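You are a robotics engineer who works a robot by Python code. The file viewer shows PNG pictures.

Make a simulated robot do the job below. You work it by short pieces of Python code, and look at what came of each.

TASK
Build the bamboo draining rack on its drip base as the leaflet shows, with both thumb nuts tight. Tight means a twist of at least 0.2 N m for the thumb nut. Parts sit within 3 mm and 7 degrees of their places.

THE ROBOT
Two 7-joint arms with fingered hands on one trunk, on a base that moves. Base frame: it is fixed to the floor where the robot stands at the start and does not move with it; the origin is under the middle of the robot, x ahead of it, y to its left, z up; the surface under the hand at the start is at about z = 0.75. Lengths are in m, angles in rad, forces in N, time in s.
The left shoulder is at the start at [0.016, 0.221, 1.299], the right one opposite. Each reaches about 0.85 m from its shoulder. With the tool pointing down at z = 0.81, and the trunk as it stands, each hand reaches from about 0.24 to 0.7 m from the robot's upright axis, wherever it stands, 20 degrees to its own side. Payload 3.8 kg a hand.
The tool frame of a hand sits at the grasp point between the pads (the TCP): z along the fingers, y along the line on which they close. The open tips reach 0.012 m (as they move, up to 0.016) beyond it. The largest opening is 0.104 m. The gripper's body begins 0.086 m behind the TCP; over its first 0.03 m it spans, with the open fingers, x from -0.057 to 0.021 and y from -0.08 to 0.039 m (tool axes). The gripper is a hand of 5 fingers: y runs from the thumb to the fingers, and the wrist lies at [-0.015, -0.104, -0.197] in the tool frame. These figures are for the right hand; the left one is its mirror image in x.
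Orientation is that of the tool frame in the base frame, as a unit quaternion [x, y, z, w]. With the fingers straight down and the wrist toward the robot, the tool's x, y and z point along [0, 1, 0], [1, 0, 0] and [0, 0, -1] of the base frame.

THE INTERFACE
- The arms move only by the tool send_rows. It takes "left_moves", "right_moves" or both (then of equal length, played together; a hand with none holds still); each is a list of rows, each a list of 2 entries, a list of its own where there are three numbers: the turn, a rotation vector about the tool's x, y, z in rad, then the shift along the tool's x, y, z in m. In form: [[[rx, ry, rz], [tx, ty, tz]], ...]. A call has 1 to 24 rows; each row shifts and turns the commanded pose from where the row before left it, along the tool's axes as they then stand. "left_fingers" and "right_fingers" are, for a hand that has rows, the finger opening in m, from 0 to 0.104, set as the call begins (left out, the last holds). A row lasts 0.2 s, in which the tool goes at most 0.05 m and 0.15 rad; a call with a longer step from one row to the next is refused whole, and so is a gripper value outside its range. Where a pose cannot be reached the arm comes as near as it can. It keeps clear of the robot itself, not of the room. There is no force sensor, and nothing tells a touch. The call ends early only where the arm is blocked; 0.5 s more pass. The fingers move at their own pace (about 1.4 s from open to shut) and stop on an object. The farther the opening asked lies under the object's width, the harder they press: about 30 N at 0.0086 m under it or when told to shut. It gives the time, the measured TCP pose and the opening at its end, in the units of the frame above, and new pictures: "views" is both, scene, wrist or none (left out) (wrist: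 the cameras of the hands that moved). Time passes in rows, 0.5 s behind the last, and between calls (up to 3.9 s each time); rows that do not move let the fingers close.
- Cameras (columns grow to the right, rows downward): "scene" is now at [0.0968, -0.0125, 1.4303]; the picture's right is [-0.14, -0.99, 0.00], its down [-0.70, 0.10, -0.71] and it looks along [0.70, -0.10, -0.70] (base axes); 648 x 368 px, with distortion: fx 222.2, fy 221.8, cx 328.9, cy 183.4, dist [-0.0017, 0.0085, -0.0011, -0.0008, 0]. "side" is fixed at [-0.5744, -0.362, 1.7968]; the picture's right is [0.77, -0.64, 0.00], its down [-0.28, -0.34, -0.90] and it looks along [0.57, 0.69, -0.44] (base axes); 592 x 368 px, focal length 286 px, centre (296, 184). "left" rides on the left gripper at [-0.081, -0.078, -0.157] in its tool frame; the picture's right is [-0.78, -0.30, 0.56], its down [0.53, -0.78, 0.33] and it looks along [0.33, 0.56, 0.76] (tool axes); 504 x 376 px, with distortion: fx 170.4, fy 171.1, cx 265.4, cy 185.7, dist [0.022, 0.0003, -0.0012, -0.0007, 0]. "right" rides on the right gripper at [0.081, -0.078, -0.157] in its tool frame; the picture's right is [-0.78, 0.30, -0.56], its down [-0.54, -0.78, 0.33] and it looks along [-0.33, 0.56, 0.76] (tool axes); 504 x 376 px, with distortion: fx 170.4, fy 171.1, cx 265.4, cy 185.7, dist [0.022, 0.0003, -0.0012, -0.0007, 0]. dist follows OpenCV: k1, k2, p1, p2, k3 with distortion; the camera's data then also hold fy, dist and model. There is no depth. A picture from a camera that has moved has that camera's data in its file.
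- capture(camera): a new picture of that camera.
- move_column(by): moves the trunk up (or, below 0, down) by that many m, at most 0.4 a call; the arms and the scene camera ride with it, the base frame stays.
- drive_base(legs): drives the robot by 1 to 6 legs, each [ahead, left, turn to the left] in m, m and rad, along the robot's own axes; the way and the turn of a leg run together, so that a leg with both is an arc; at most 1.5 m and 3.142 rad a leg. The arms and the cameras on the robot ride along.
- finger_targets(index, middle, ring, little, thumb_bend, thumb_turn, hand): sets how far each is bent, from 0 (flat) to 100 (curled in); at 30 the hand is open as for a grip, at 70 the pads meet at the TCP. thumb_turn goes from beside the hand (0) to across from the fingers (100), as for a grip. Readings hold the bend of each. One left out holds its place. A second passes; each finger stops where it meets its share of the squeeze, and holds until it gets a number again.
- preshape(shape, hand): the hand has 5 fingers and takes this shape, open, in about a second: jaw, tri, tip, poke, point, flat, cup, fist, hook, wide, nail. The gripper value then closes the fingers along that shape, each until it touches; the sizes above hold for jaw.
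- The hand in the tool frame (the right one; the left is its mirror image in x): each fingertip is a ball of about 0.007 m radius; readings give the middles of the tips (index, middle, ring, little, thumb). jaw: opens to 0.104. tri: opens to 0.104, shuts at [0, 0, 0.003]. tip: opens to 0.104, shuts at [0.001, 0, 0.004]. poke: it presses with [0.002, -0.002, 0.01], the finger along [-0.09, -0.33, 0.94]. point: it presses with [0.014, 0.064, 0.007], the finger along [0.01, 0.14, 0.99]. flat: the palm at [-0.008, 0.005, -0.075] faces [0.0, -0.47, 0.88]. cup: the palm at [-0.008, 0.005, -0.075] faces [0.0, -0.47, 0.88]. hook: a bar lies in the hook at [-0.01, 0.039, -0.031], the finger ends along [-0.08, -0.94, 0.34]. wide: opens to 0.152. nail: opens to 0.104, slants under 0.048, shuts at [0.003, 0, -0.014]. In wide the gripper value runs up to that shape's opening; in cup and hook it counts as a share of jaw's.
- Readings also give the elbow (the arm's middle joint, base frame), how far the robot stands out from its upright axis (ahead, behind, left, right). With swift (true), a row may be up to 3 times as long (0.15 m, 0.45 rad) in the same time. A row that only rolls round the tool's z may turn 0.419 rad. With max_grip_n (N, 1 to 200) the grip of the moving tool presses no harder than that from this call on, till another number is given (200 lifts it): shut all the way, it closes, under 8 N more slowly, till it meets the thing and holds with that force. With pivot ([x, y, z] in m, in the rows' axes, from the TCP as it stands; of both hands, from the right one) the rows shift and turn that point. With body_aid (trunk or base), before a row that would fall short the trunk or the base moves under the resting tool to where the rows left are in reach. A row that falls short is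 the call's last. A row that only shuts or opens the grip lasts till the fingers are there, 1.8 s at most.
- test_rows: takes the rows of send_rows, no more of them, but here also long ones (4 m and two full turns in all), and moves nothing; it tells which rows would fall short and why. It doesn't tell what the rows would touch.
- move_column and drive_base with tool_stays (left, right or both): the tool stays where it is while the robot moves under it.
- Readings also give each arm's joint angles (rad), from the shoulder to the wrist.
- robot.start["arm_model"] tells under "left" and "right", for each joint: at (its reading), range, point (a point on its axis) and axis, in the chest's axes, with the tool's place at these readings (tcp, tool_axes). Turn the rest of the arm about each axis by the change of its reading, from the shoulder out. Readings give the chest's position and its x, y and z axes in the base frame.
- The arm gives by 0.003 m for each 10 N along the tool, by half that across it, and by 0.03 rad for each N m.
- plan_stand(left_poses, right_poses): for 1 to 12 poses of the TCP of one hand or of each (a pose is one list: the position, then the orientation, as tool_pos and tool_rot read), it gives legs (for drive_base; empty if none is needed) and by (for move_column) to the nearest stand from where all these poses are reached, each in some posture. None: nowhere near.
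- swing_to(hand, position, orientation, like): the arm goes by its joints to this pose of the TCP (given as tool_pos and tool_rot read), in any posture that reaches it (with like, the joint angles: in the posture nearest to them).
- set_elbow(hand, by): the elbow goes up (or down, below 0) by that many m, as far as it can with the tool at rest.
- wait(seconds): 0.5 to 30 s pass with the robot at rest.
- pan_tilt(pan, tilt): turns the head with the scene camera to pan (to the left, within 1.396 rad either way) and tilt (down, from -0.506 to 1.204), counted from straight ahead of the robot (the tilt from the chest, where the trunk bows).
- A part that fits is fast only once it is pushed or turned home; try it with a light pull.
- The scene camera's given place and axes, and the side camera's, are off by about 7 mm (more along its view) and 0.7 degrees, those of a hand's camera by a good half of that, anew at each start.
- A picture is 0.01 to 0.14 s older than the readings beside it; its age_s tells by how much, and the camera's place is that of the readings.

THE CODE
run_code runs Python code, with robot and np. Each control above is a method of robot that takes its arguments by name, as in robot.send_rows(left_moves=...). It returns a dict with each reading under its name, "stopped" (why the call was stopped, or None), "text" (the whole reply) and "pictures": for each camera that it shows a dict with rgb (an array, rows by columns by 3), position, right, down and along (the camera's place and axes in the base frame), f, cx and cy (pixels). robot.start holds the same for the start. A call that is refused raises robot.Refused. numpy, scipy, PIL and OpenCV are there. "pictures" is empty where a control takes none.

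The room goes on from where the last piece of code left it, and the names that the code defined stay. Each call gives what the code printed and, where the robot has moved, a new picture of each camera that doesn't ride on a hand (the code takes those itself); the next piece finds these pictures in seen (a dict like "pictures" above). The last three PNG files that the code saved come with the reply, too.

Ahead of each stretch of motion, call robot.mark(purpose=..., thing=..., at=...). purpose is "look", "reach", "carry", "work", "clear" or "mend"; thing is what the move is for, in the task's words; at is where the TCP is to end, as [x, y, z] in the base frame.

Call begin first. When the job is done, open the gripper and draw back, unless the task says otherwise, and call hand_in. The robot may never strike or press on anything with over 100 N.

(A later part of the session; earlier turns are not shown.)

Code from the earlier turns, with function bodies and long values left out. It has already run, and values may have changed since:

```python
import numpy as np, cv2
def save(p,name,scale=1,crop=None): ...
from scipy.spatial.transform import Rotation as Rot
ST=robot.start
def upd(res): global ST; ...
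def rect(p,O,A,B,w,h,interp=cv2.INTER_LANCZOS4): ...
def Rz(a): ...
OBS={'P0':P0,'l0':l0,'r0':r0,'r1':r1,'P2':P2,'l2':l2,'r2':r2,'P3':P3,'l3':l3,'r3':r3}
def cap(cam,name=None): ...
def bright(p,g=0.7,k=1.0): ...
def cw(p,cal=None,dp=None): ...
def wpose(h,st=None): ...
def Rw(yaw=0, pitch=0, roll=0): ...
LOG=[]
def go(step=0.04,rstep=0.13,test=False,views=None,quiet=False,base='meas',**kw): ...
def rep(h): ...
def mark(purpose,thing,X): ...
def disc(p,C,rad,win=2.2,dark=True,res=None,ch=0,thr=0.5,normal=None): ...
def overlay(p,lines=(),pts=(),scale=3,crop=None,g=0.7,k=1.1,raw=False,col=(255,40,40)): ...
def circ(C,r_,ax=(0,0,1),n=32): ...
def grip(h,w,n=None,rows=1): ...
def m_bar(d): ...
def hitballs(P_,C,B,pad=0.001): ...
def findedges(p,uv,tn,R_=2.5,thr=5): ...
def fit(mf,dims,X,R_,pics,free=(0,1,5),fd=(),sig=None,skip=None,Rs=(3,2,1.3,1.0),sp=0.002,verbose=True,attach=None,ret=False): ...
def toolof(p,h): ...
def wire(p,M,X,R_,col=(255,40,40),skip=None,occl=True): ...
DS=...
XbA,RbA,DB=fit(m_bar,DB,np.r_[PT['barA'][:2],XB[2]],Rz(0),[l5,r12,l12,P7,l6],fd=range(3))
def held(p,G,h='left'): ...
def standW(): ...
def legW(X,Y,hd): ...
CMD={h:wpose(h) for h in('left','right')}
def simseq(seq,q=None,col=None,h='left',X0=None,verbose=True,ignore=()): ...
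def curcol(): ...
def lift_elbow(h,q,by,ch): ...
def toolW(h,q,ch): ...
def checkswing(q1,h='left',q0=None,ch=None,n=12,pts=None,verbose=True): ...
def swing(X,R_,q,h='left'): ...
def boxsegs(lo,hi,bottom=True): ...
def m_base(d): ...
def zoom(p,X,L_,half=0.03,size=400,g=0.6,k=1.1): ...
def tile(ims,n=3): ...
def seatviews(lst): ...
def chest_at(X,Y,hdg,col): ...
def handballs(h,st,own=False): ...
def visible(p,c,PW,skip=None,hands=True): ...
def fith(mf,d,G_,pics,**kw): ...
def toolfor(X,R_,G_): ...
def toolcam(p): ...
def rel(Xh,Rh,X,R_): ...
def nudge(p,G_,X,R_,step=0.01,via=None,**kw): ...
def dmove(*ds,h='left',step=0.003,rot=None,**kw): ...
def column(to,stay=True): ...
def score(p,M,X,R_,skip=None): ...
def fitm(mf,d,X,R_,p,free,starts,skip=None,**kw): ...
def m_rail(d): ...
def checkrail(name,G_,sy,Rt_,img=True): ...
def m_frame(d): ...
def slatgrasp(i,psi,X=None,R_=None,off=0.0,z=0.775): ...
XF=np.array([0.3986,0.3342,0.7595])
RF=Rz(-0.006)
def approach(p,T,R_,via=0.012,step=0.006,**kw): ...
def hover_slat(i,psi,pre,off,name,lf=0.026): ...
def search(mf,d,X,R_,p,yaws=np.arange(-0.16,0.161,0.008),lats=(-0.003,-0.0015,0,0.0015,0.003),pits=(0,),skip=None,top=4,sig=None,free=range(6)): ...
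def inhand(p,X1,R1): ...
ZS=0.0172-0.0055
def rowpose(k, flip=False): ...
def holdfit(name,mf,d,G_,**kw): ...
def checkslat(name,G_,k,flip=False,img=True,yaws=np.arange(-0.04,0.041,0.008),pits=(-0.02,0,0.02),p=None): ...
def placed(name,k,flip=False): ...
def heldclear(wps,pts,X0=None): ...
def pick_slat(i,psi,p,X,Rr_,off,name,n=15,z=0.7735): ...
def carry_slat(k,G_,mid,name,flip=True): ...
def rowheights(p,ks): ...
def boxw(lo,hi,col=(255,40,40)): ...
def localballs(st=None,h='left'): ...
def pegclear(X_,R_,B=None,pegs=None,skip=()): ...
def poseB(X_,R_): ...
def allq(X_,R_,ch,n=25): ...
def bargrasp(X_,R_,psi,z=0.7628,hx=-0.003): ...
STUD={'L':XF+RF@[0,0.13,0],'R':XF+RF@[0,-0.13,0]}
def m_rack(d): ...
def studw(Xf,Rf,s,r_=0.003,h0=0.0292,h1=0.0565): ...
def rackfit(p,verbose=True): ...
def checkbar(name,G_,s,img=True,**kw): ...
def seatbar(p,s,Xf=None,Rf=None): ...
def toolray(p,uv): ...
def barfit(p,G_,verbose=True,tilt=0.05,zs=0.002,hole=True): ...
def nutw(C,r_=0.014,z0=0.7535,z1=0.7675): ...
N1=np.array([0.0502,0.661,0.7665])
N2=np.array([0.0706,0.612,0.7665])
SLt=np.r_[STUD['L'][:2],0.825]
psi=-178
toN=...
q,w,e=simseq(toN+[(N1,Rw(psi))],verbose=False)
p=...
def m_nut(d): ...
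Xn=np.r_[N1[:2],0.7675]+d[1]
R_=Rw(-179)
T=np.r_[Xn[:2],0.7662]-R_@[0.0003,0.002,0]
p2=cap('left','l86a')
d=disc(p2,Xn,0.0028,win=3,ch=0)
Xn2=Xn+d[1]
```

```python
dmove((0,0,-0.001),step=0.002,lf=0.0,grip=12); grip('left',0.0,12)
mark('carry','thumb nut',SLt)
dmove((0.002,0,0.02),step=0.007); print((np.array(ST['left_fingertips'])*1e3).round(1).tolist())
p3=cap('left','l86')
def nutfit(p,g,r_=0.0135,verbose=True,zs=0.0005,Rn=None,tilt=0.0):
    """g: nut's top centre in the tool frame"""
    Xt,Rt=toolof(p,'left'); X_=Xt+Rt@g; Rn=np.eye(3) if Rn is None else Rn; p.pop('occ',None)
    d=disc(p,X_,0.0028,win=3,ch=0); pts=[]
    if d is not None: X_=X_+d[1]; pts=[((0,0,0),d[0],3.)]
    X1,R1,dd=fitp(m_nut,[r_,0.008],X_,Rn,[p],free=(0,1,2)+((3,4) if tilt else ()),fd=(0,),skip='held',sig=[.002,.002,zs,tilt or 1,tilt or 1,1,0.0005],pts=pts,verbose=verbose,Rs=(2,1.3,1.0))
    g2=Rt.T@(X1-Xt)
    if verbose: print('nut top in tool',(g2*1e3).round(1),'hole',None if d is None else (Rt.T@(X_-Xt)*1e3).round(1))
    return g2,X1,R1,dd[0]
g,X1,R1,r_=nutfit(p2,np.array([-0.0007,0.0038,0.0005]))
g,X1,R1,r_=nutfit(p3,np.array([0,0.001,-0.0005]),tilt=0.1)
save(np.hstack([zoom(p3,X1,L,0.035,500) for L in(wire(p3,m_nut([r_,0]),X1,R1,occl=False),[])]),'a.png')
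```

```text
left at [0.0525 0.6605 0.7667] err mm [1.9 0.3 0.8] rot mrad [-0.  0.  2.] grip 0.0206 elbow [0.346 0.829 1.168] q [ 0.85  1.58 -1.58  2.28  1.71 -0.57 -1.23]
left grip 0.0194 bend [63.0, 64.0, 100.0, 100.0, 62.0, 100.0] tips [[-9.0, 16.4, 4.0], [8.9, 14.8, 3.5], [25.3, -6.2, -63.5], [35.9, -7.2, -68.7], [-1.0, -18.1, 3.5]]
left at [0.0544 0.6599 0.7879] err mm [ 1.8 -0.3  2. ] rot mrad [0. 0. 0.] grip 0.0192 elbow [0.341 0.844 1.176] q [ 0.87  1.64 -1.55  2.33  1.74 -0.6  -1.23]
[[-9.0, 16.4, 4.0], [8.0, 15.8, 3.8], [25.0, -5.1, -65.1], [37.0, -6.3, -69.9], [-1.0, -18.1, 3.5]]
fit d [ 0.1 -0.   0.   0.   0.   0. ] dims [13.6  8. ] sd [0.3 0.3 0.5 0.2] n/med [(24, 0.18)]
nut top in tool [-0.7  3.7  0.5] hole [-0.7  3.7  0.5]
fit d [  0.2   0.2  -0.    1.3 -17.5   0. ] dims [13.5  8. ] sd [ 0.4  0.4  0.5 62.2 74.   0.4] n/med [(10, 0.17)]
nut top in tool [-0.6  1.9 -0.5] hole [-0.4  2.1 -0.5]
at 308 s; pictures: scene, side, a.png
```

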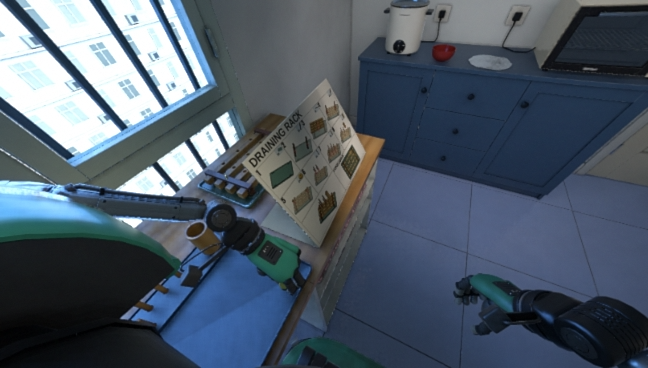

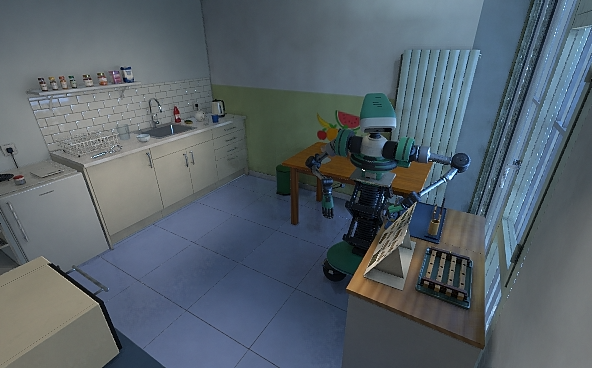

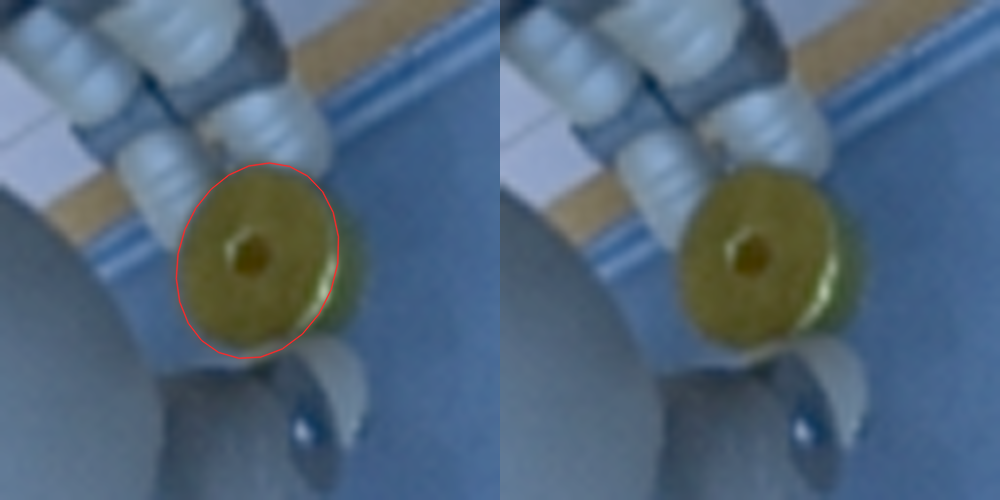

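```python
GN=np.array([-0.00095,0.00155,-0.0012]); HN=0.014
X0,R0_=wpose('left'); Rn0=Rw(28); Tx=np.r_[STUD['L'][:2],0.816+HN+0.018]-Rn0@GN
wp=[(X0+[0.012,0,0.02],R0_,0.02),((0.13,0.675,0.86),Rw(-178)),((0.28,0.66,0.895),Rw(-165)),((0.375,0.53,0.885),Rw(-125)),((0.395,0.475,0.865),Rw(-60)),(Tx+[0,0,0.008],Rw(15)),(Tx,Rn0)]
q,w,e=simseq(wp+[(Tx-[0,0,0.025],Rn0)],verbose=False); print(w,e,q.round(2))
assert e<0.002 and go(test=True,left=wp)
go(left=wp); assert ST['left_grip_width']>0.015
def checknut(name,g,s,img=True,zs=0.0001):
    p=cap('left',name); Xf,Rf=rackfit(p,False); g,X1,R1,r_=nutfit(p,g,zs=zs,verbose=False); St=Xf+Rf@[0.0003,s*0.13,0.0565]
    print('nut in tool',(g*1e3).round(1),'r',round(r_*1e3,1),'top off stud tip mm',(Rf.T@(X1-St)*1e3).round(1),'tips',(np.array(ST['left_fingertips'])[[0,1,4]]*1e3).round(1).tolist())
    if img: save(np.hstack([zoom(p,X1-[0,0,0.01],L,0.04,500) for L in(wire(p,m_nut([r_,0]),X1,R1,occl=False)+studw(Xf,Rf,s,h0=0.0435)+wire(p,m_bar(DB),Xf+Rf@[0.0003,s*0.13,ZS+DS[2]+0.0005],Rf@Rz(0.016),(0,255,0),skip='bar'+str(s)),[])]),'a.png')
    return p,g,X1,St
p,GN,X1,St=checknut('l87',GN,1)
```

```text
(np.float64(0.05586089526956809), 'wrist-leaflet') 0.0001296374478408456 [ 0.72  1.15 -0.79  1.4   0.73 -1.77  2.18]
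TEST 37 rows: ['every row is in reach']
left at [0.3972 0.4653 0.8458] err mm [-0.4  1.  -1. ] rot mrad [0. 0. 2.] grip 0.0209 elbow [0.316 0.753 1.095] q [ 0.76  1.19 -0.79  1.44  0.76 -1.82  2.17]
nut in tool [-0.8  2.  -1.2] r 13.2 top off stud tip mm [-0.8 -1.  30.5] tips [[-8.0, 15.3, 4.0], [8.4, 15.4, 2.8], [-0.6, -17.6, 2.5]]
at 316 s; pictures: scene, side, a.png
```

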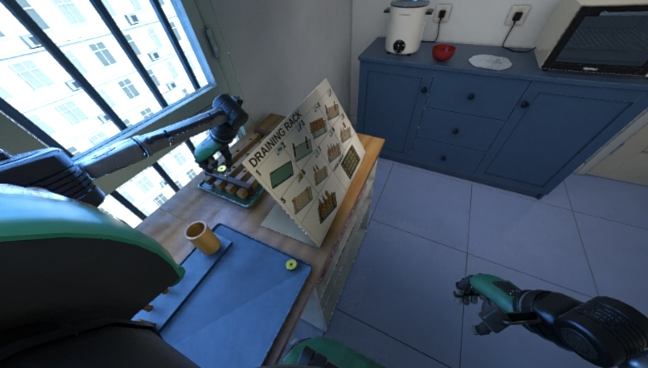

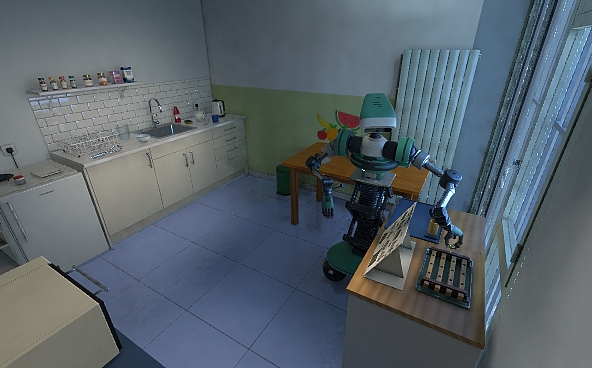

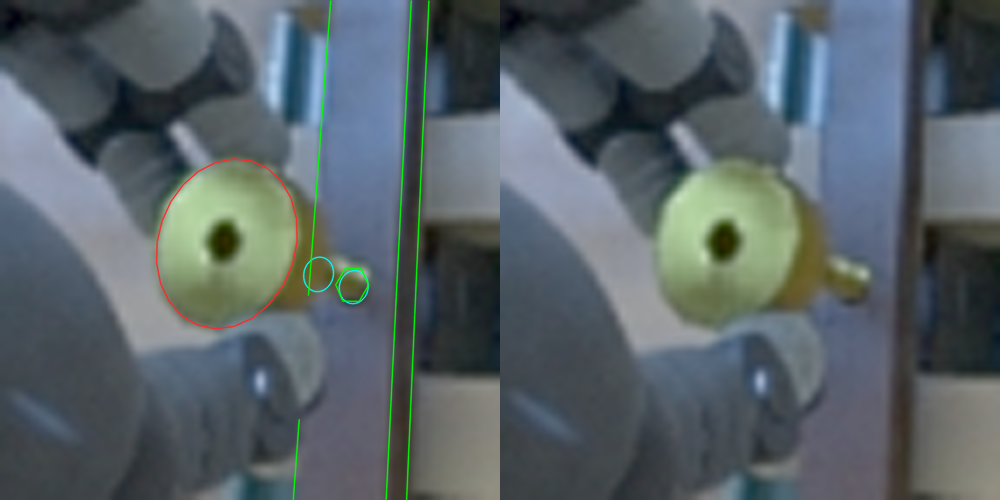

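```python
def shiftto(X1,Tg,step=0.005,**kw):
    d=np.array(Tg)-X1; print('shift',(d*1e3).round(1)); return dmove(tuple(d),step=step,**kw)
shiftto(X1,St+[0.0003,0.0003,HN+0.003])
p,GN,X1,St=checknut('l88',GN,1)
```

```text
shift [  1.    1.1 -13.5]
left at [0.3979 0.4645 0.8308] err mm [-0.7 -0.9 -2.5] rot mrad [ 4. -2. -4.] grip 0.0209 elbow [0.311 0.754 1.088] q [ 0.75  1.18 -0.8   1.42  0.75 -1.79  2.17]
nut in tool [-0.8  2.  -1.2] r 13.2 top off stud tip mm [ 0.4 -0.6 16.1] tips [[-8.0, 15.3, 4.0], [8.4, 15.4, 2.8], [-0.6, -17.6, 2.5]]
at 317 s; pictures: scene, side, a.png
```

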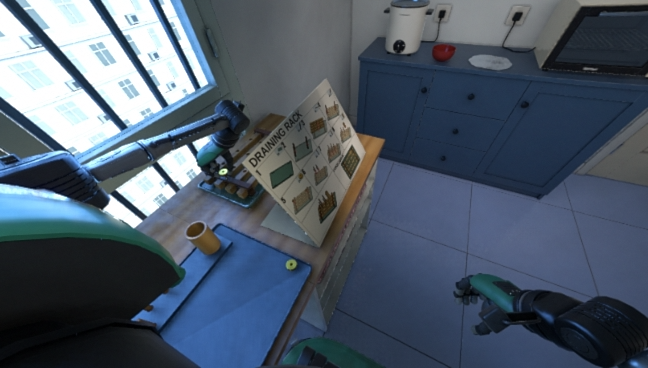

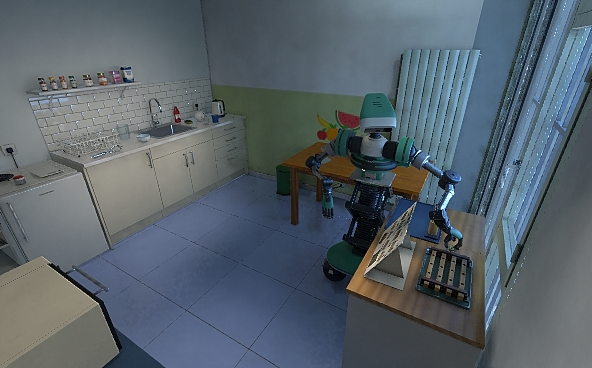

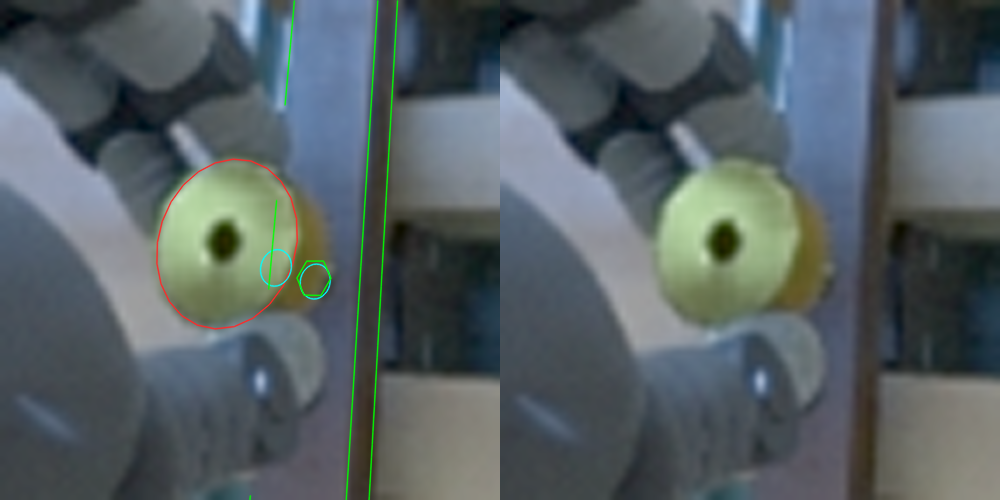

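```python
dmove((0,0.0009,-0.0005),(0,0,-0.0045),step=0.002)
p,GN,X1,St=checknut('l89',GN,1)
```

```text
left at [0.3992 0.4662 0.8281] err mm [ 0.6 -0.2 -0.2] rot mrad [0. 0. 0.] grip 0.0212 elbow [0.313 0.752 1.087] q [ 0.74  1.18 -0.8   1.42  0.75 -1.78  2.17]
nut in tool [-0.8  2.  -1.2] r 13.2 top off stud tip mm [ 0.7  0.2 12.5] tips [[-7.3, 16.2, 3.1], [8.4, 15.4, 2.8], [-0.6, -17.6, 2.5]]
at 318 s; pictures: scene, side, a.png
```

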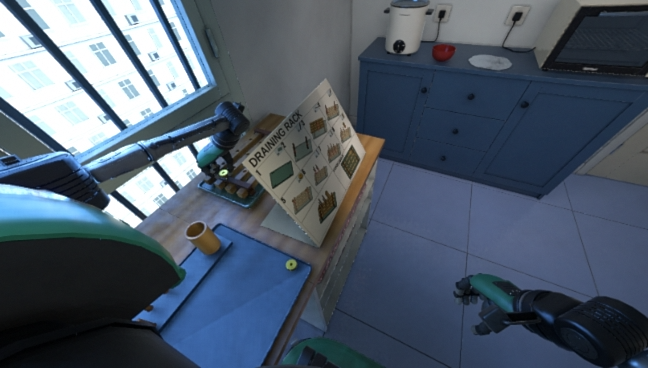

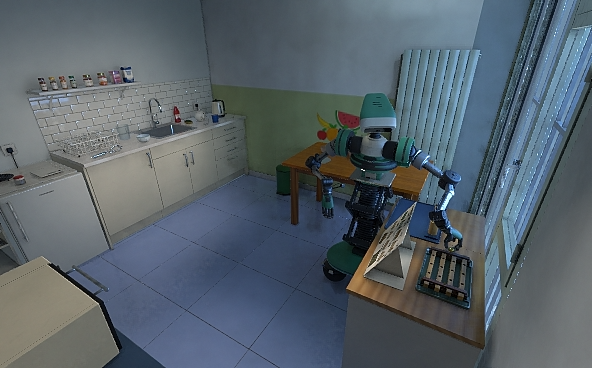

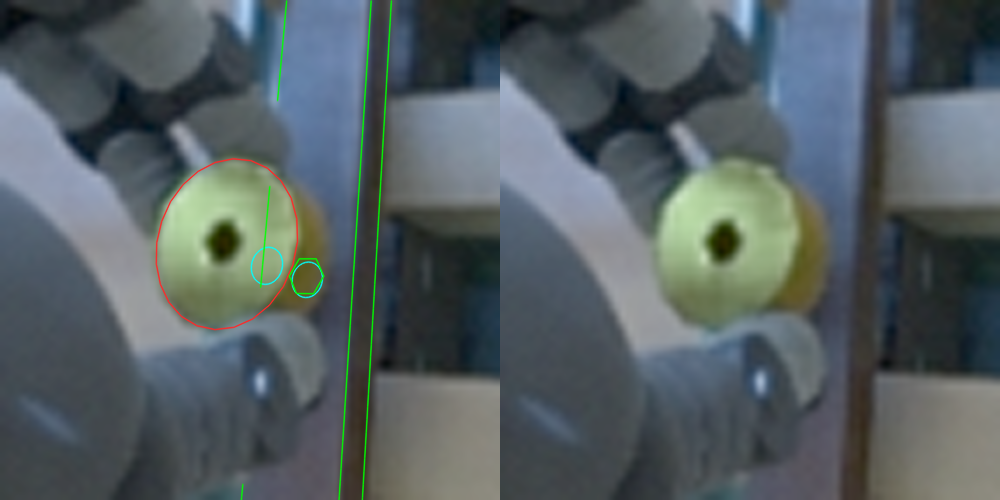

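```python
mark('work','thumb nut',(0.399,0.465,0.815))
dmove((0,0,-0.0025),step=0.002)
p,GN,X1,St=checknut('l90',GN,1)
```

```text
left at [0.3983 0.4659 0.8242] err mm [-0.4 -0.5 -1.6] rot mrad [0. 0. 0.] grip 0.0212 elbow [0.313 0.753 1.089] q [ 0.74  1.17 -0.8   1.41  0.74 -1.78  2.18]
nut in tool [-1.1  2.2 -1.2] r 13.2 top off stud tip mm [0.8 0.2 9.3] tips [[-9.5, 16.1, 4.3], [8.4, 15.4, 2.8], [-0.6, -17.6, 2.5]]
at 319 s; pictures: scene, side, a.png
```

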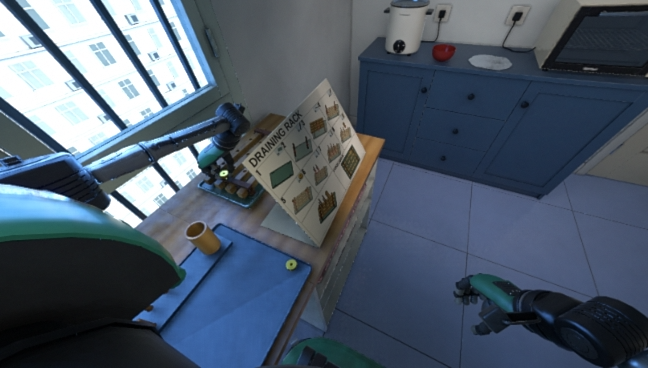

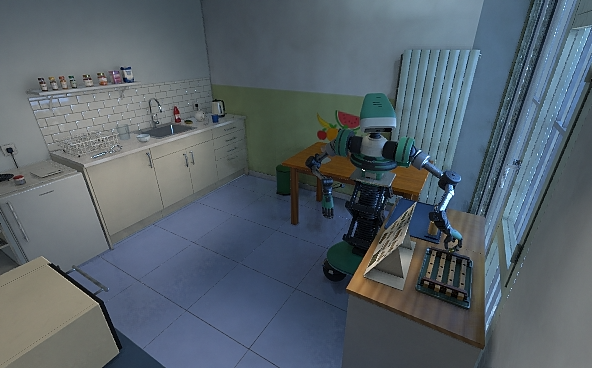

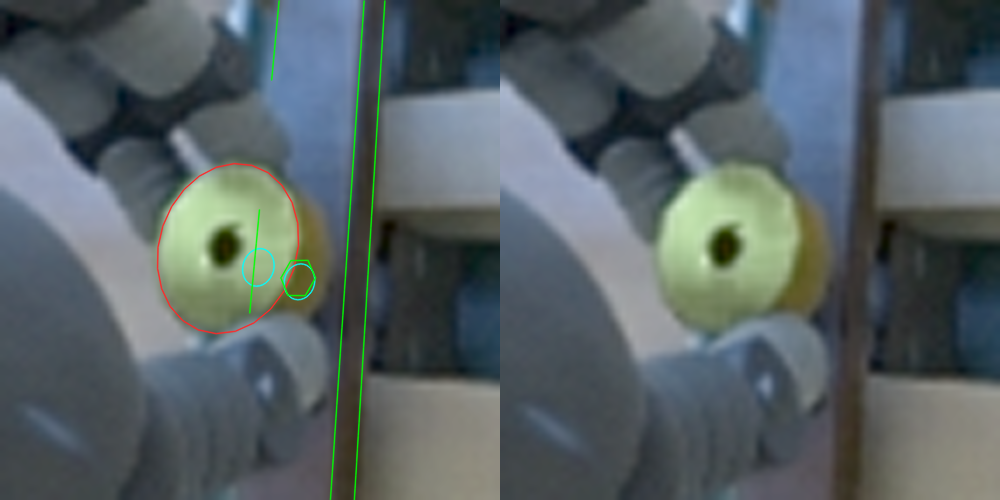

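```python
dmove((-0.0003,0,-0.004),step=0.002)
p,GN,X1,St=checknut('l91',GN,1)
```

```text
left at [0.3974 0.4661 0.8201] err mm [-0.9 -0.3 -1.7] rot mrad [-2. -0. -0.] grip 0.0212 elbow [0.313 0.753 1.089] q [ 0.73  1.17 -0.81  1.41  0.74 -1.77  2.18]
nut in tool [-1.2  2.3 -1.2] r 13.1 top off stud tip mm [0.3 0.2 5.2] tips [[-9.5, 16.1, 4.3], [8.4, 15.4, 2.8], [-0.7, -17.5, 2.1]]
at 320 s; pictures: scene, side, a.png
```

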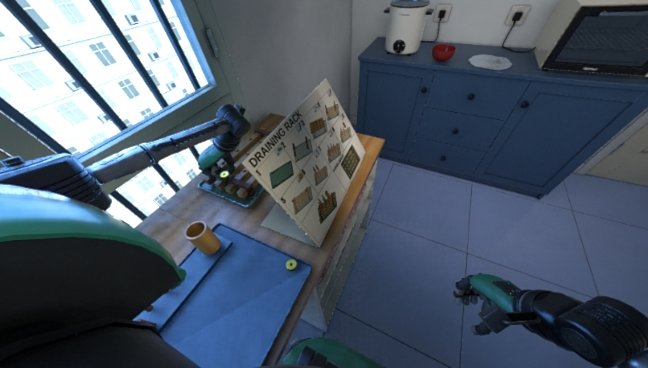

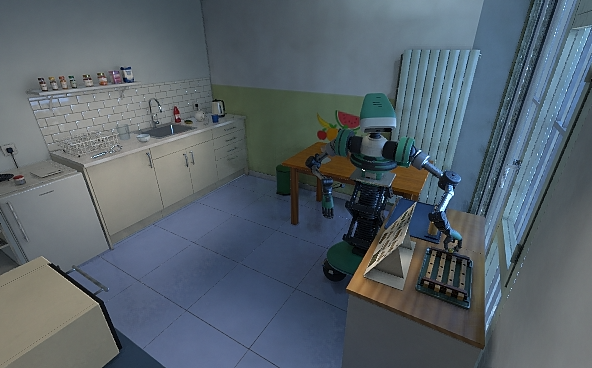

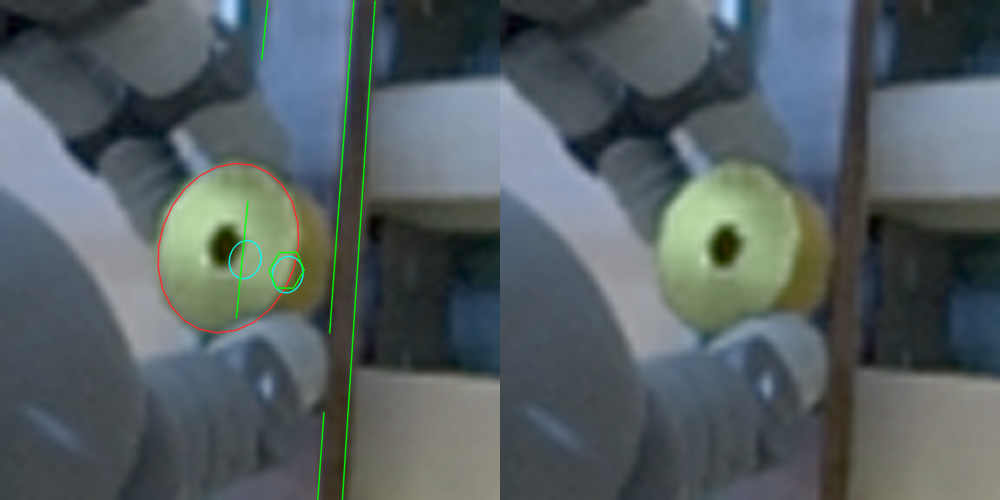

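```python
dmove((0,0,-0.0035),step=0.002)
p,GN,X1,St=checknut('l92',GN,1)
```

```text
left at [0.397  0.4651 0.8194] err mm [-1.3 -1.2  1.1] rot mrad [-2.  2. -0.] grip 0.021 elbow [0.311 0.753 1.085] q [ 0.73  1.16 -0.81  1.4   0.74 -1.77  2.18]
nut in tool [-1.   2.6 -1.2] r 13.1 top off stud tip mm [0.6 0.5 4.4] tips [[-9.4, 16.0, 3.3], [8.4, 15.4, 2.8], [0.5, -17.7, 2.1]]
at 320 s; pictures: scene, side, a.png
```

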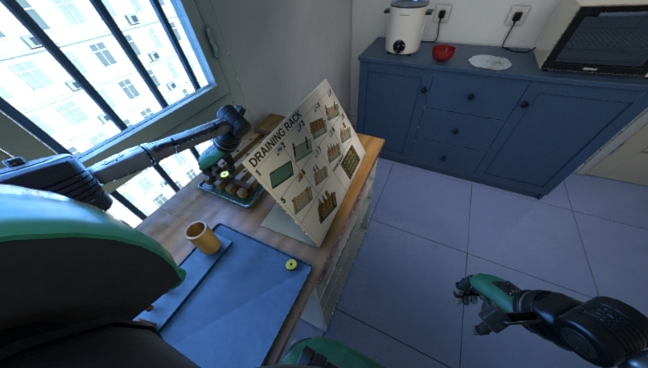

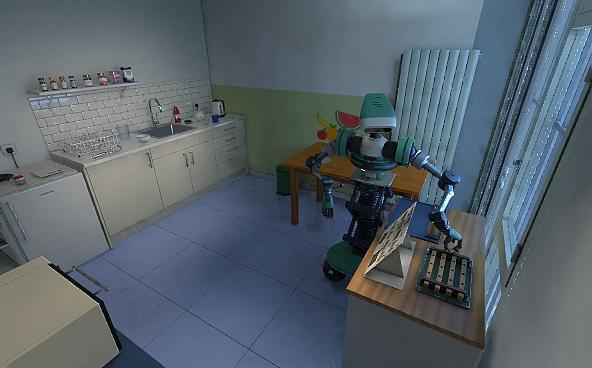

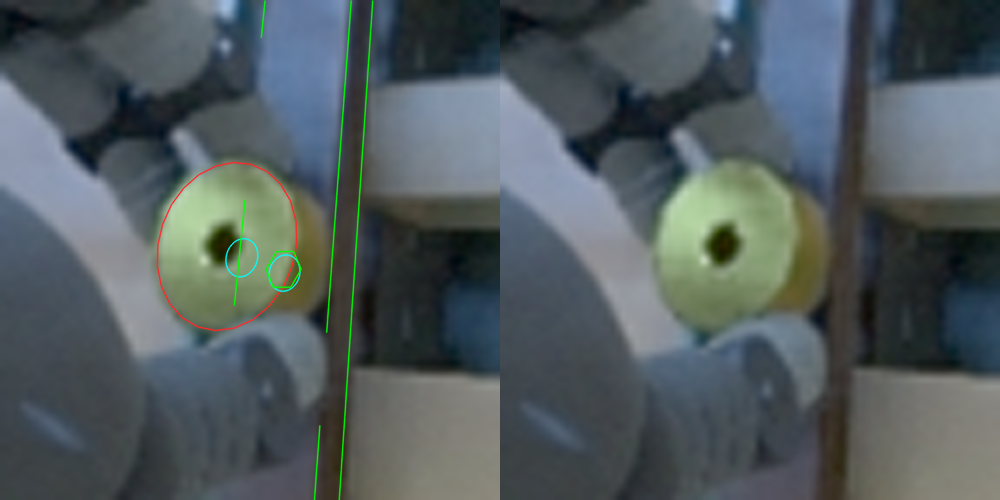

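```python
def psiof(): 
    X_,R_=wpose('left'); return float(np.degrees(np.arctan2(-R_[0,0],R_[1,0])))
def turn(deg,n=None,piv=(-0.001,0.001,0),dz=0.0,lf=None,N=None,test=False,lead=0):
    """turn clockwise (from above) by deg about the tool's z through piv"""
    a=np.radians(deg); n=n or int(np.ceil(abs(a)/0.148)); rows=[[[0,0,0],[0,0,0]]]*lead+[[[0,0,a/n],[0,0,dz/n]]]*n
    kw=dict(left_moves=rows)
    if piv is not None: kw['pivot']=list(piv)
    if test: t=robot.test_rows(**kw); print([x for x in t['text'].split('\n') if 'fingertips' not in x]); return 'fall short' not in t['text']
    if lf is not None: kw['left_fingers']=lf
    if N: kw['max_grip_n']=N
    res=upd(robot.send_rows(**kw)); LOG.append(res['text']); ex={k:v for k,v in res.items() if k not in robot.start and 'allow a turn' not in k}
    if ex: print('NOTE',ex)
    CMD['left']=wpose('left'); X_,R_=wpose('left')
    print('psi %.1f'%psiof(),'at',X_,'z axis',R_[:,2].round(3),'grip',ST['left_grip_width'],'q',np.round(ST['left_joint angles'],2),'t',ST.get('time')); return res
print(psiof(),wpose('left')[1][:,2])
if turn(172,test=True):
    turn(172)
    p,GN,X1,St=checknut('l93',GN,1)
```

```text
27.885003312661517 [ 0.  0. -1.]
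['every row is in reach']
psi -144.1 at [0.3995 0.4636 0.8212] z axis [-0.009 -0.007 -1.   ] grip 0.0187 q [ 0.76  1.33 -0.95  0.93  2.28 -1.21 -1.66] t 325.1
nut in tool [-0.8  1.8 -1.2] r 13.8 top off stud tip mm [-0.1 -0.2  4.2] tips [[-9.4, 15.7, 3.7], [9.4, 15.1, 4.6], [0.8, -17.9, 4.2]]
at 325 s; pictures: scene, side, a.png
```

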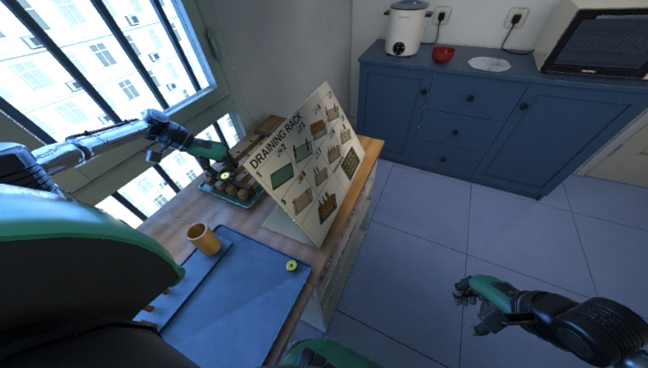

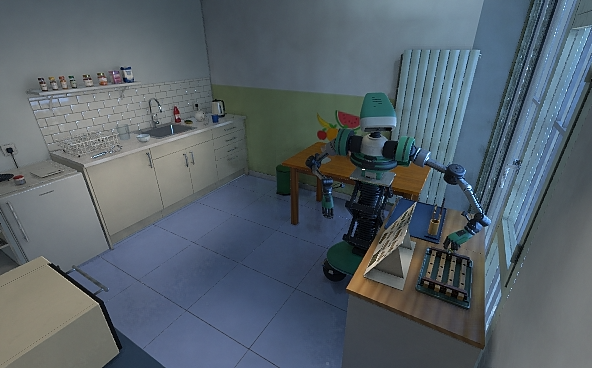

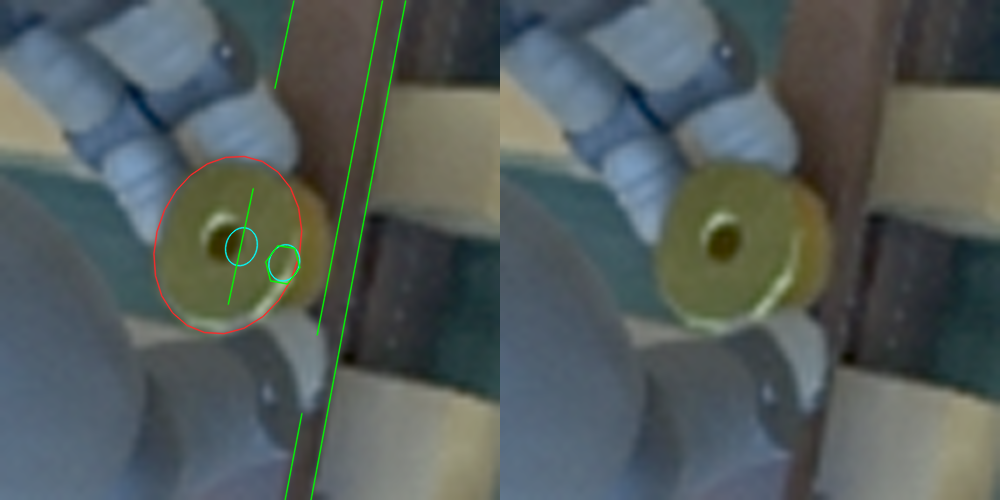

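```python
AX={1:np.array([0.00055,0.13015]),-1:np.array([0.0003,-0.13])}
def nutheight(p,s,h0=0.060,img=False,verbose=True):
    p.pop('occ',None); Xf,Rf=rackfit(p,False); C=Xf+Rf@np.r_[AX[s],h0]; c=cw(p)
    d=disc(p,C,0.0028,win=3.2,ch=0); X_=C+(d[1] if d is not None else 0)
    X1,_,dd=fitp(m_nut,[0.0135,0.008],X_,Rf,[p],free=(0,1),fd=(0,),skip='held',sig=[.002,.002,1,1,1,1,0.0005],pts=[((0,0,0),d[0],3.)] if d is not None else [],verbose=False,Rs=(2,1.3,1.0))
    v=X1-c['position']; t=np.linalg.lstsq(np.c_[v,-Rf[:,2]],C-c['position'],rcond=None)[0]; h=h0+t[1]; res=np.linalg.norm(c['position']+v*t[0]-C-Rf[:,2]*t[1])
    Xt,Rt=toolof(p,'left'); off=Xt-(Xf+Rf@np.r_[AX[s],h])
    if verbose: print('nut top over bar seat %.1f mm (side resid %.1f)'%((h-ZS-DS[2]-DB[2])*1e3,res*1e3),'TCP off nut top',(off*1e3).round(1))
    return h,off
for n in('l91','l92','l93'): h,off=nutheight(OBS[n],1)
def stroke(deg,n,lf,N=None,shift=(0,0,0),lead=1):
    a=np.radians(deg); X_,R_=wpose('left'); sh=R_.T@np.array(shift,float); rows=[[[0,0,0],[0,0,0]]]*lead
    if np.abs(sh).max()>0: rows=rows+[[[0,0,float(np.clip(a/n,-0.1,0.1))],sh.tolist()]]; a-=np.clip(a/n,-0.1,0.1)
    rows=rows+[[[0,0,a/n],[0,0,0]]]*n; kw=dict(left_moves=rows,left_fingers=lf)
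    if N: kw['max_grip_n']=N
    res=upd(robot.send_rows(**kw)); LOG.append(res['text']); ex={k:v for k,v in res.items() if k not in robot.start and 'allow a turn' not in k}
    if ex: print('NOTE',ex)
    CMD['left']=wpose('left'); X_,R_=wpose('left')
    print('psi %.1f'%psiof(),'at',X_,'zax',R_[:2,2].round(3),'grip',ST['left_grip_width'],'tips',(np.array(ST['left_fingertips'])[[0,1,4]]*1e3).round(1).tolist(),'q',np.round(ST['left_joint angles'],2),'t',ST.get('time')); return res
stroke(-172,14,0.034,shift=(-off[0],-off[1],0.002))
p=cap('left','l94'); h,off=nutheight(p,1)
save(zoom(p,np.r_[STUD['L'][:2],0.815],[],0.045,500),'a.png')
```

```text
nut top over bar seat 18.5 mm (side resid 0.0) TCP off nut top [-2.5  0.1 -1.3]
nut top over bar seat 18.1 mm (side resid 0.2) TCP off nut top [-2.5  0.  -1.7]
nut top over bar seat 18.0 mm (side resid 0.3) TCP off nut top [ 1.6  0.  -1.8]
psi 27.9 at [0.3992 0.4669 0.8191] zax [-0.01   0.001] grip 0.0343 tips [[-8.5, 24.0, 4.2], [8.9, 25.2, 2.5], [0.1, -24.9, 2.4]] q [ 0.75  1.17 -0.84  1.4   0.76 -1.75  2.18] t 329.6
nut top over bar seat 17.9 mm (side resid 0.1) TCP off nut top [-1.3 -0.3 -2.6]
at 330 s; pictures: scene, side, a.png
```

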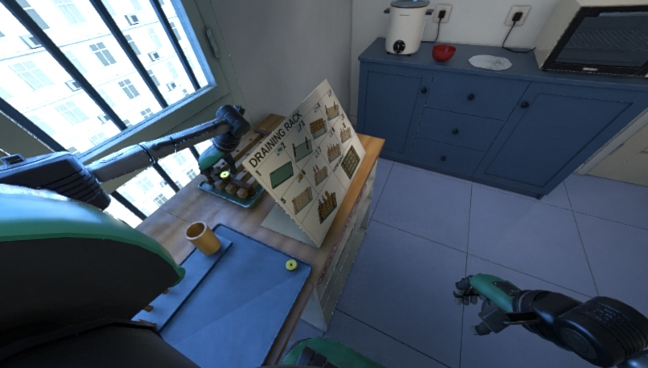

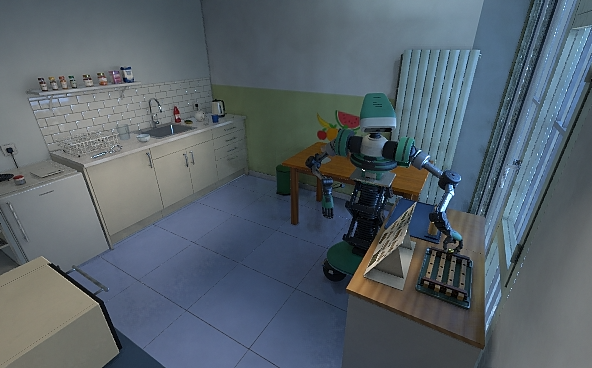

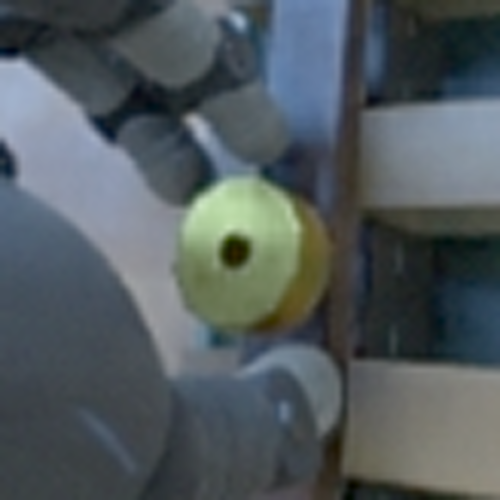

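```python
stroke(172,15,0.0,N=15,shift=(0.0005,0,-0.0008))
p=cap('left','l95'); h,off=nutheight(p,1)
stroke(-172,13,0.034,shift=(0,0,0.0008))
p=cap('left','l96'); h,off=nutheight(p,1)
stroke(172,15,0.0,N=15,shift=(0,0,-0.0008))
p=cap('left','l97'); h,off=nutheight(p,1)
save(tile([zoom(OBS[n],np.r_[STUD['L'][:2],0.815],[],0.045,400) for n in('l95','l96','l97')]),'a.png')
```

```text
psi -144.1 at [0.399  0.4652 0.8181] zax [-0.004  0.001] grip 0.0178 tips [[-8.6, 14.9, 3.4], [9.3, 12.9, 3.3], [0.3, -19.1, 3.0]] q [ 0.74  1.34 -0.92  0.96  2.26 -1.21 -1.64] t 334.1
nut top over bar seat 14.6 mm (side resid 0.2) TCP off nut top [ 0.6  0.9 -0.7]
psi 28.0 at [0.4001 0.465  0.8197] zax [ 0.    -0.002] grip 0.0342 tips [[-9.3, 23.4, 4.1], [9.2, 23.6, 4.3], [-0.2, -24.9, 3.3]] q [ 0.73  1.16 -0.81  1.39  0.74 -1.76  2.18] t 338.6
nut top over bar seat 17.9 mm (side resid 0.0) TCP off nut top [-1.  -1.  -1.5]
psi -144.0 at [0.3979 0.4665 0.82  ] zax [-0.004 -0.003] grip 0.0181 tips [[-9.7, 14.1, 4.2], [10.2, 15.4, 3.1], [0.7, -17.3, 2.7]] q [ 0.74  1.35 -0.93  0.96  2.28 -1.2  -1.65] t 342.9
nut top over bar seat 18.0 mm (side resid 0.2) TCP off nut top [-0.5  1.9 -2.6]
at 343 s; pictures: scene, side, a.png
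```

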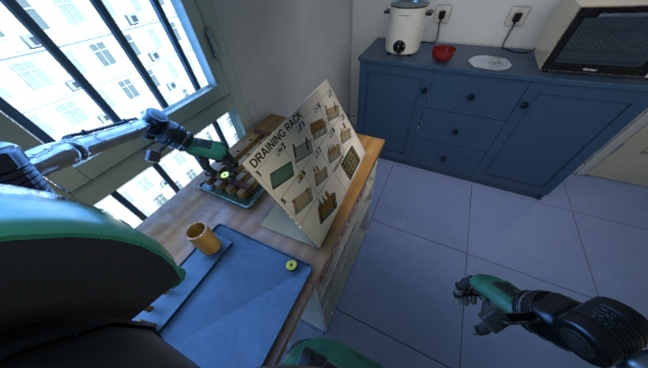

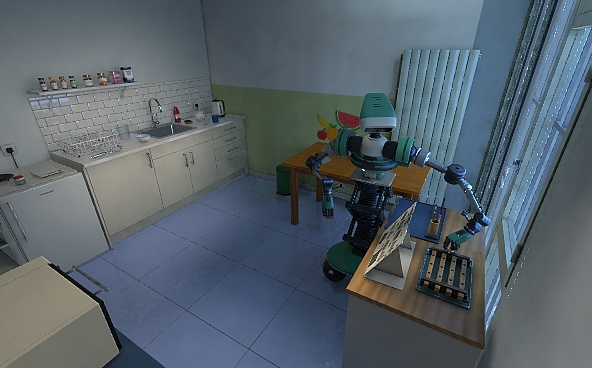

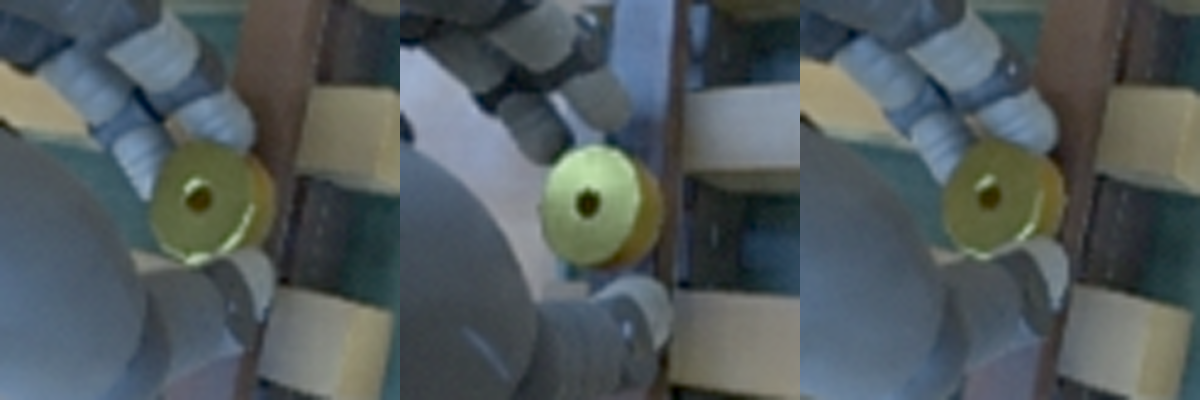

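```python
def nutview(n,s=1,h=0.0613,half=0.02,res=0.0001):
    pp=OBS[n]; pp.pop('occ',None); Xf,Rf=rackfit(pp,False); C=Xf+Rf@np.r_[AX[s],h]; N_=int(2*half/res)
    im=rect(cw(pp),C+[half,half,0],np.array([0,-2*half,0]),np.array([-2*half,0,0]),N_,N_,cv2.INTER_CUBIC); im=np.ascontiguousarray(bright(im,0.7,1.2))
    cv2.putText(im,n,(5,15),0,0.5,(255,255,0),1); cv2.circle(im,(N_//2,N_//2),2,(255,0,0),-1); print(n,((Xf-XF)*1e3).round(1),(Rot.from_matrix(Rf@RF.T).as_rotvec()*1e3).round(0)); return im
save(tile([nutview(n) for n in('l92','l94','l96','l93','l95','l97')]),'a.png')
for t in LOG[-3:]: print(t[:1500]); print()
```

```text
l92 [-1.5  2.7  0.2] [-1.  5. -4.]
l94 [-1.5  0.8  0.4] [-2.  4. -5.]
l96 [-2.4  0.7  0.4] [-2.  4. -3.]
l93 [-1.5  1.4  0.8] [-1.  2. -4.]
l95 [-1.3  0.9  0.1] [ 5. -2. -4.]
l97 [-1.8  0.2  0.4] [ 1.  6. -6.]
time: 334.1
left_tool_pos: [0.8253, 0.0422, 0.8181]
left_tool_rot: [-0.464, 0.886, 0.002, 0.001]
left_grip_width: 0.0178
left_shape: tri
left_bend: [64.0, 66.0, 100.0, 100.0, 61.0, 100.0]
left_fingertips: [[-0.0086, 0.0149, 0.0034], [0.0093, 0.0129, 0.0033], [0.0249, -0.0046, -0.0666], [0.0372, -0.0049, -0.0701], [0.0003, -0.0191, 0.003]]
left_joint angles: [0.735, 1.339, -0.918, 0.958, 2.262, -1.208, -1.641]
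left_elbow: [1.0987, 0.2129, 1.1217]
right_tool_pos: [0.6661, 0.7534, 0.7729]
right_tool_rot: [0.916, -0.382, 0.094, -0.086]
right_grip_width: 0.0409
right_shape: jaw
right_bend: [55.0, 55.0, 54.0, 54.0, 55.0, 100.0]
right_fingertips: [[0.0071, 0.0271, 0.0025], [-0.0105, 0.0267, 0.0023], [-0.0284, 0.027, 0.0005], [-0.0411, 0.0296, -0.0124], [-0.0002, -0.0269, 0.0027]]
right_joint angles: [0.054, 0.892, -0.508, 2.243, 0.651, -1.208, 0.415]
right_elbow: [0.8321, 1.1166, 0.9888]
left joints allow a turn about the tool's z of: [0.524, -0.873]
trunk travel left (down, up): [-0.26, 0.197]
robot x, y, heading: [1.0312, 0.7207, -2.801]
stands out: [0.487, 0.339, 0.724, 0.517]
chest position: [1.032, 0.719, 1.1862]
chest axes: [[-0.9367, -0.3346, -0.1033], [0.3364, -0.9417, -0.0004], [-0.0972, -0.0351, 0.9946]]
head pan, tilt: [0.449, 0.75]

time: 338.6
left_tool_pos: [0.8255, 0.0411, 0.8197]
left_tool_rot: [0.916, 0.402, -0.001, 0.0]
left_grip_width: 0.0342
left_shape: tri
left_bend: [57.0, 57.0, 95.0, 96.0, 57.0, 100.0]
left_fingertips: [[-0.0093, 0.0234, 0.0041], [0.0092, 0.0236, 0.0043], [0.025, -0.0071, -0.0558], [0.0367, -0.0094, -0.0622], [-0.0002, -0.0249, 0.0033]]
left_joint angles: [0.731, 1.155, -0.812, 1.389, 0.737, -1.759, 2.18]
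left_elbow: [1.0641, 0.2252, 1.0865]
right_tool_pos: [0.6661, 0.7536, 0.7729]
right_tool_rot: [0.916, -0.382, 0.094, -0.086]
right_grip_width: 0.0409
right_shape: jaw
right_bend: [55.0, 55.0, 54.0, 54.0, 55.0, 100.0]
right_fingertips: [[0.0071, 0.0271, 0.0025], [-0.0105, 0.0267, 0.0023], [-0.0284, 0.027, 0.0005], [-0.0411, 0.0296, -0.0124], [-0.0002, -0.0269, 0.0027]]
right_joint angles: [0.052, 0.888, -0.511, 2.234, 0.648, -1.203, 0.414]
right_elbow: [0.8328, 1.113, 0.991]
left joints allow a turn about the tool's z of: [1.745, -1.222]
trunk travel left (down, up): [-0.26, 0.197]
robot x, y, heading: [1.0312, 0.7206, -2.801]
stands out: [0.51, 0.339, 0.622, 0.517]
chest position: [1.032, 0.7186, 1.1901]
chest axes: [[-0.9369, -0.3348, -0.1007], [0.3365, -0.9417, 0.0], [-0.0948, -0.0339, 0.9949]]
head pan, tilt: [0.449, 0.75]

time: 342.9
left_tool_pos: [0.8262, 0.0437, 0.82]
left_tool_rot: [-0.465, 0.885, 0.002, -0.001]
left_grip_width: 0.0181
left_shape: tri
left_bend: [65.0, 64.0, 100.0, 100.0, 62.0, 100.0]
left_fingertips: [[-0.0097, 0.0141, 0.0042], [0.0102, 0.0154, 0.0031], [0.0251, -0.0044, -0.0651], [0.0373, -0.0045, -0.071], [0.0007, -0.0173, 0.0027]]
left_joint angles: [0.738, 1.346, -0.934, 0.963, 2.278, -1.201, -1.648]
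left_elbow: [1.1026, 0.2129, 1.1267]
right_tool_pos: [0.6658, 0.7532, 0.7728]
right_tool_rot: [0.916, -0.381, 0.094, -0.086]
right_grip_width: 0.0409
right_shape: jaw
right_bend: [55.0, 55.0, 54.0, 54.0, 55.0, 100.0]
right_fingertips: [[0.0071, 0.0271, 0.0025], [-0.0105, 0.0267, 0.0023], [-0.0284, 0.027, 0.0005], [-0.0411, 0.0296, -0.0124], [-0.0002, -0.0269, 0.0027]]
right_joint angles: [0.054, 0.89, -0.51, 2.239, 0.649, -1.206, 0.415]
right_elbow: [0.8332, 1.1151, 0.9883]
left joints allow a turn about the tool's z of: [0.524, -0.873]
trunk travel left (down, up): [-0.26, 0.197]
robot x, y, heading: [1.0312, 0.7206, -2.801]
stands out: [0.486, 0.339, 0.724, 0.517]
chest position: [1.0325, 0.7187, 1.1892]
chest axes: [[-0.9366, -0.3349, -0.1027], [0.3367, -0.9416, -0.0003], [-0.0966, -0.0349, 0.9947]]
head pan, tilt: [0.449, 0.75]
at 343 s; pictures: a.png
```

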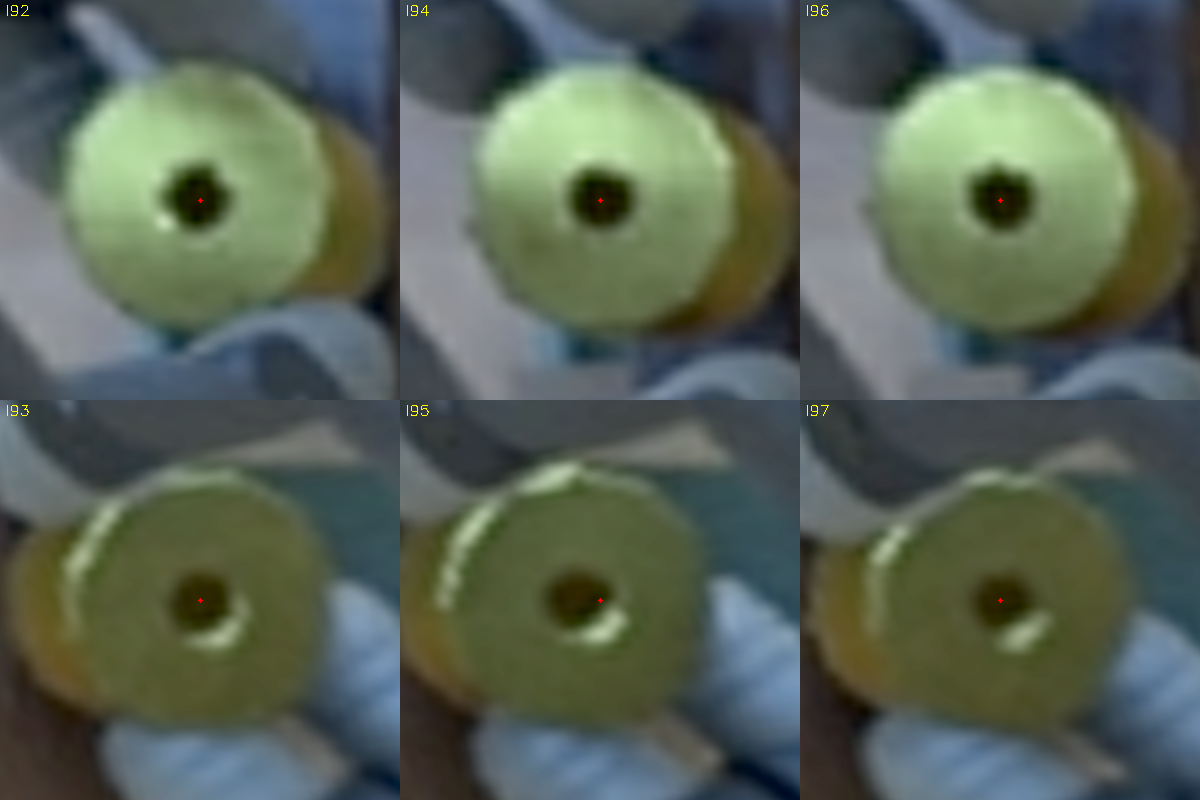

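```python
dmove((0,0,0.004),step=0.002)
p=cap('left','l98'); h,off=nutheight(p,1); print((np.array(ST['left_fingertips'])[[0,1,4]]*1e3).round(1).tolist())
save(tile([nutview(n) for n in('l97','l98')],2),'a.png')
```

```text
left at [0.3992 0.4644 0.8227] err mm [ 1.4 -2.2 -1.3] rot mrad [ 2. -2.  2.] grip 0.0181 elbow [0.33  0.783 1.125] q [ 0.74  1.35 -0.93  0.96  2.27 -1.2  -1.64]
nut top over bar seat 18.6 mm (side resid 0.1) TCP off nut top [-0.5  1.8 -2.9]
[[-9.7, 14.1, 4.2], [10.2, 15.4, 3.1], [0.7, -17.3, 2.7]]
l97 [-1.8  0.2  0.4] [ 1.  6. -6.]
l98 [-1.7 -0.5  0.7] [11.  3. -4.]
at 344 s; pictures: scene, side, a.png
```

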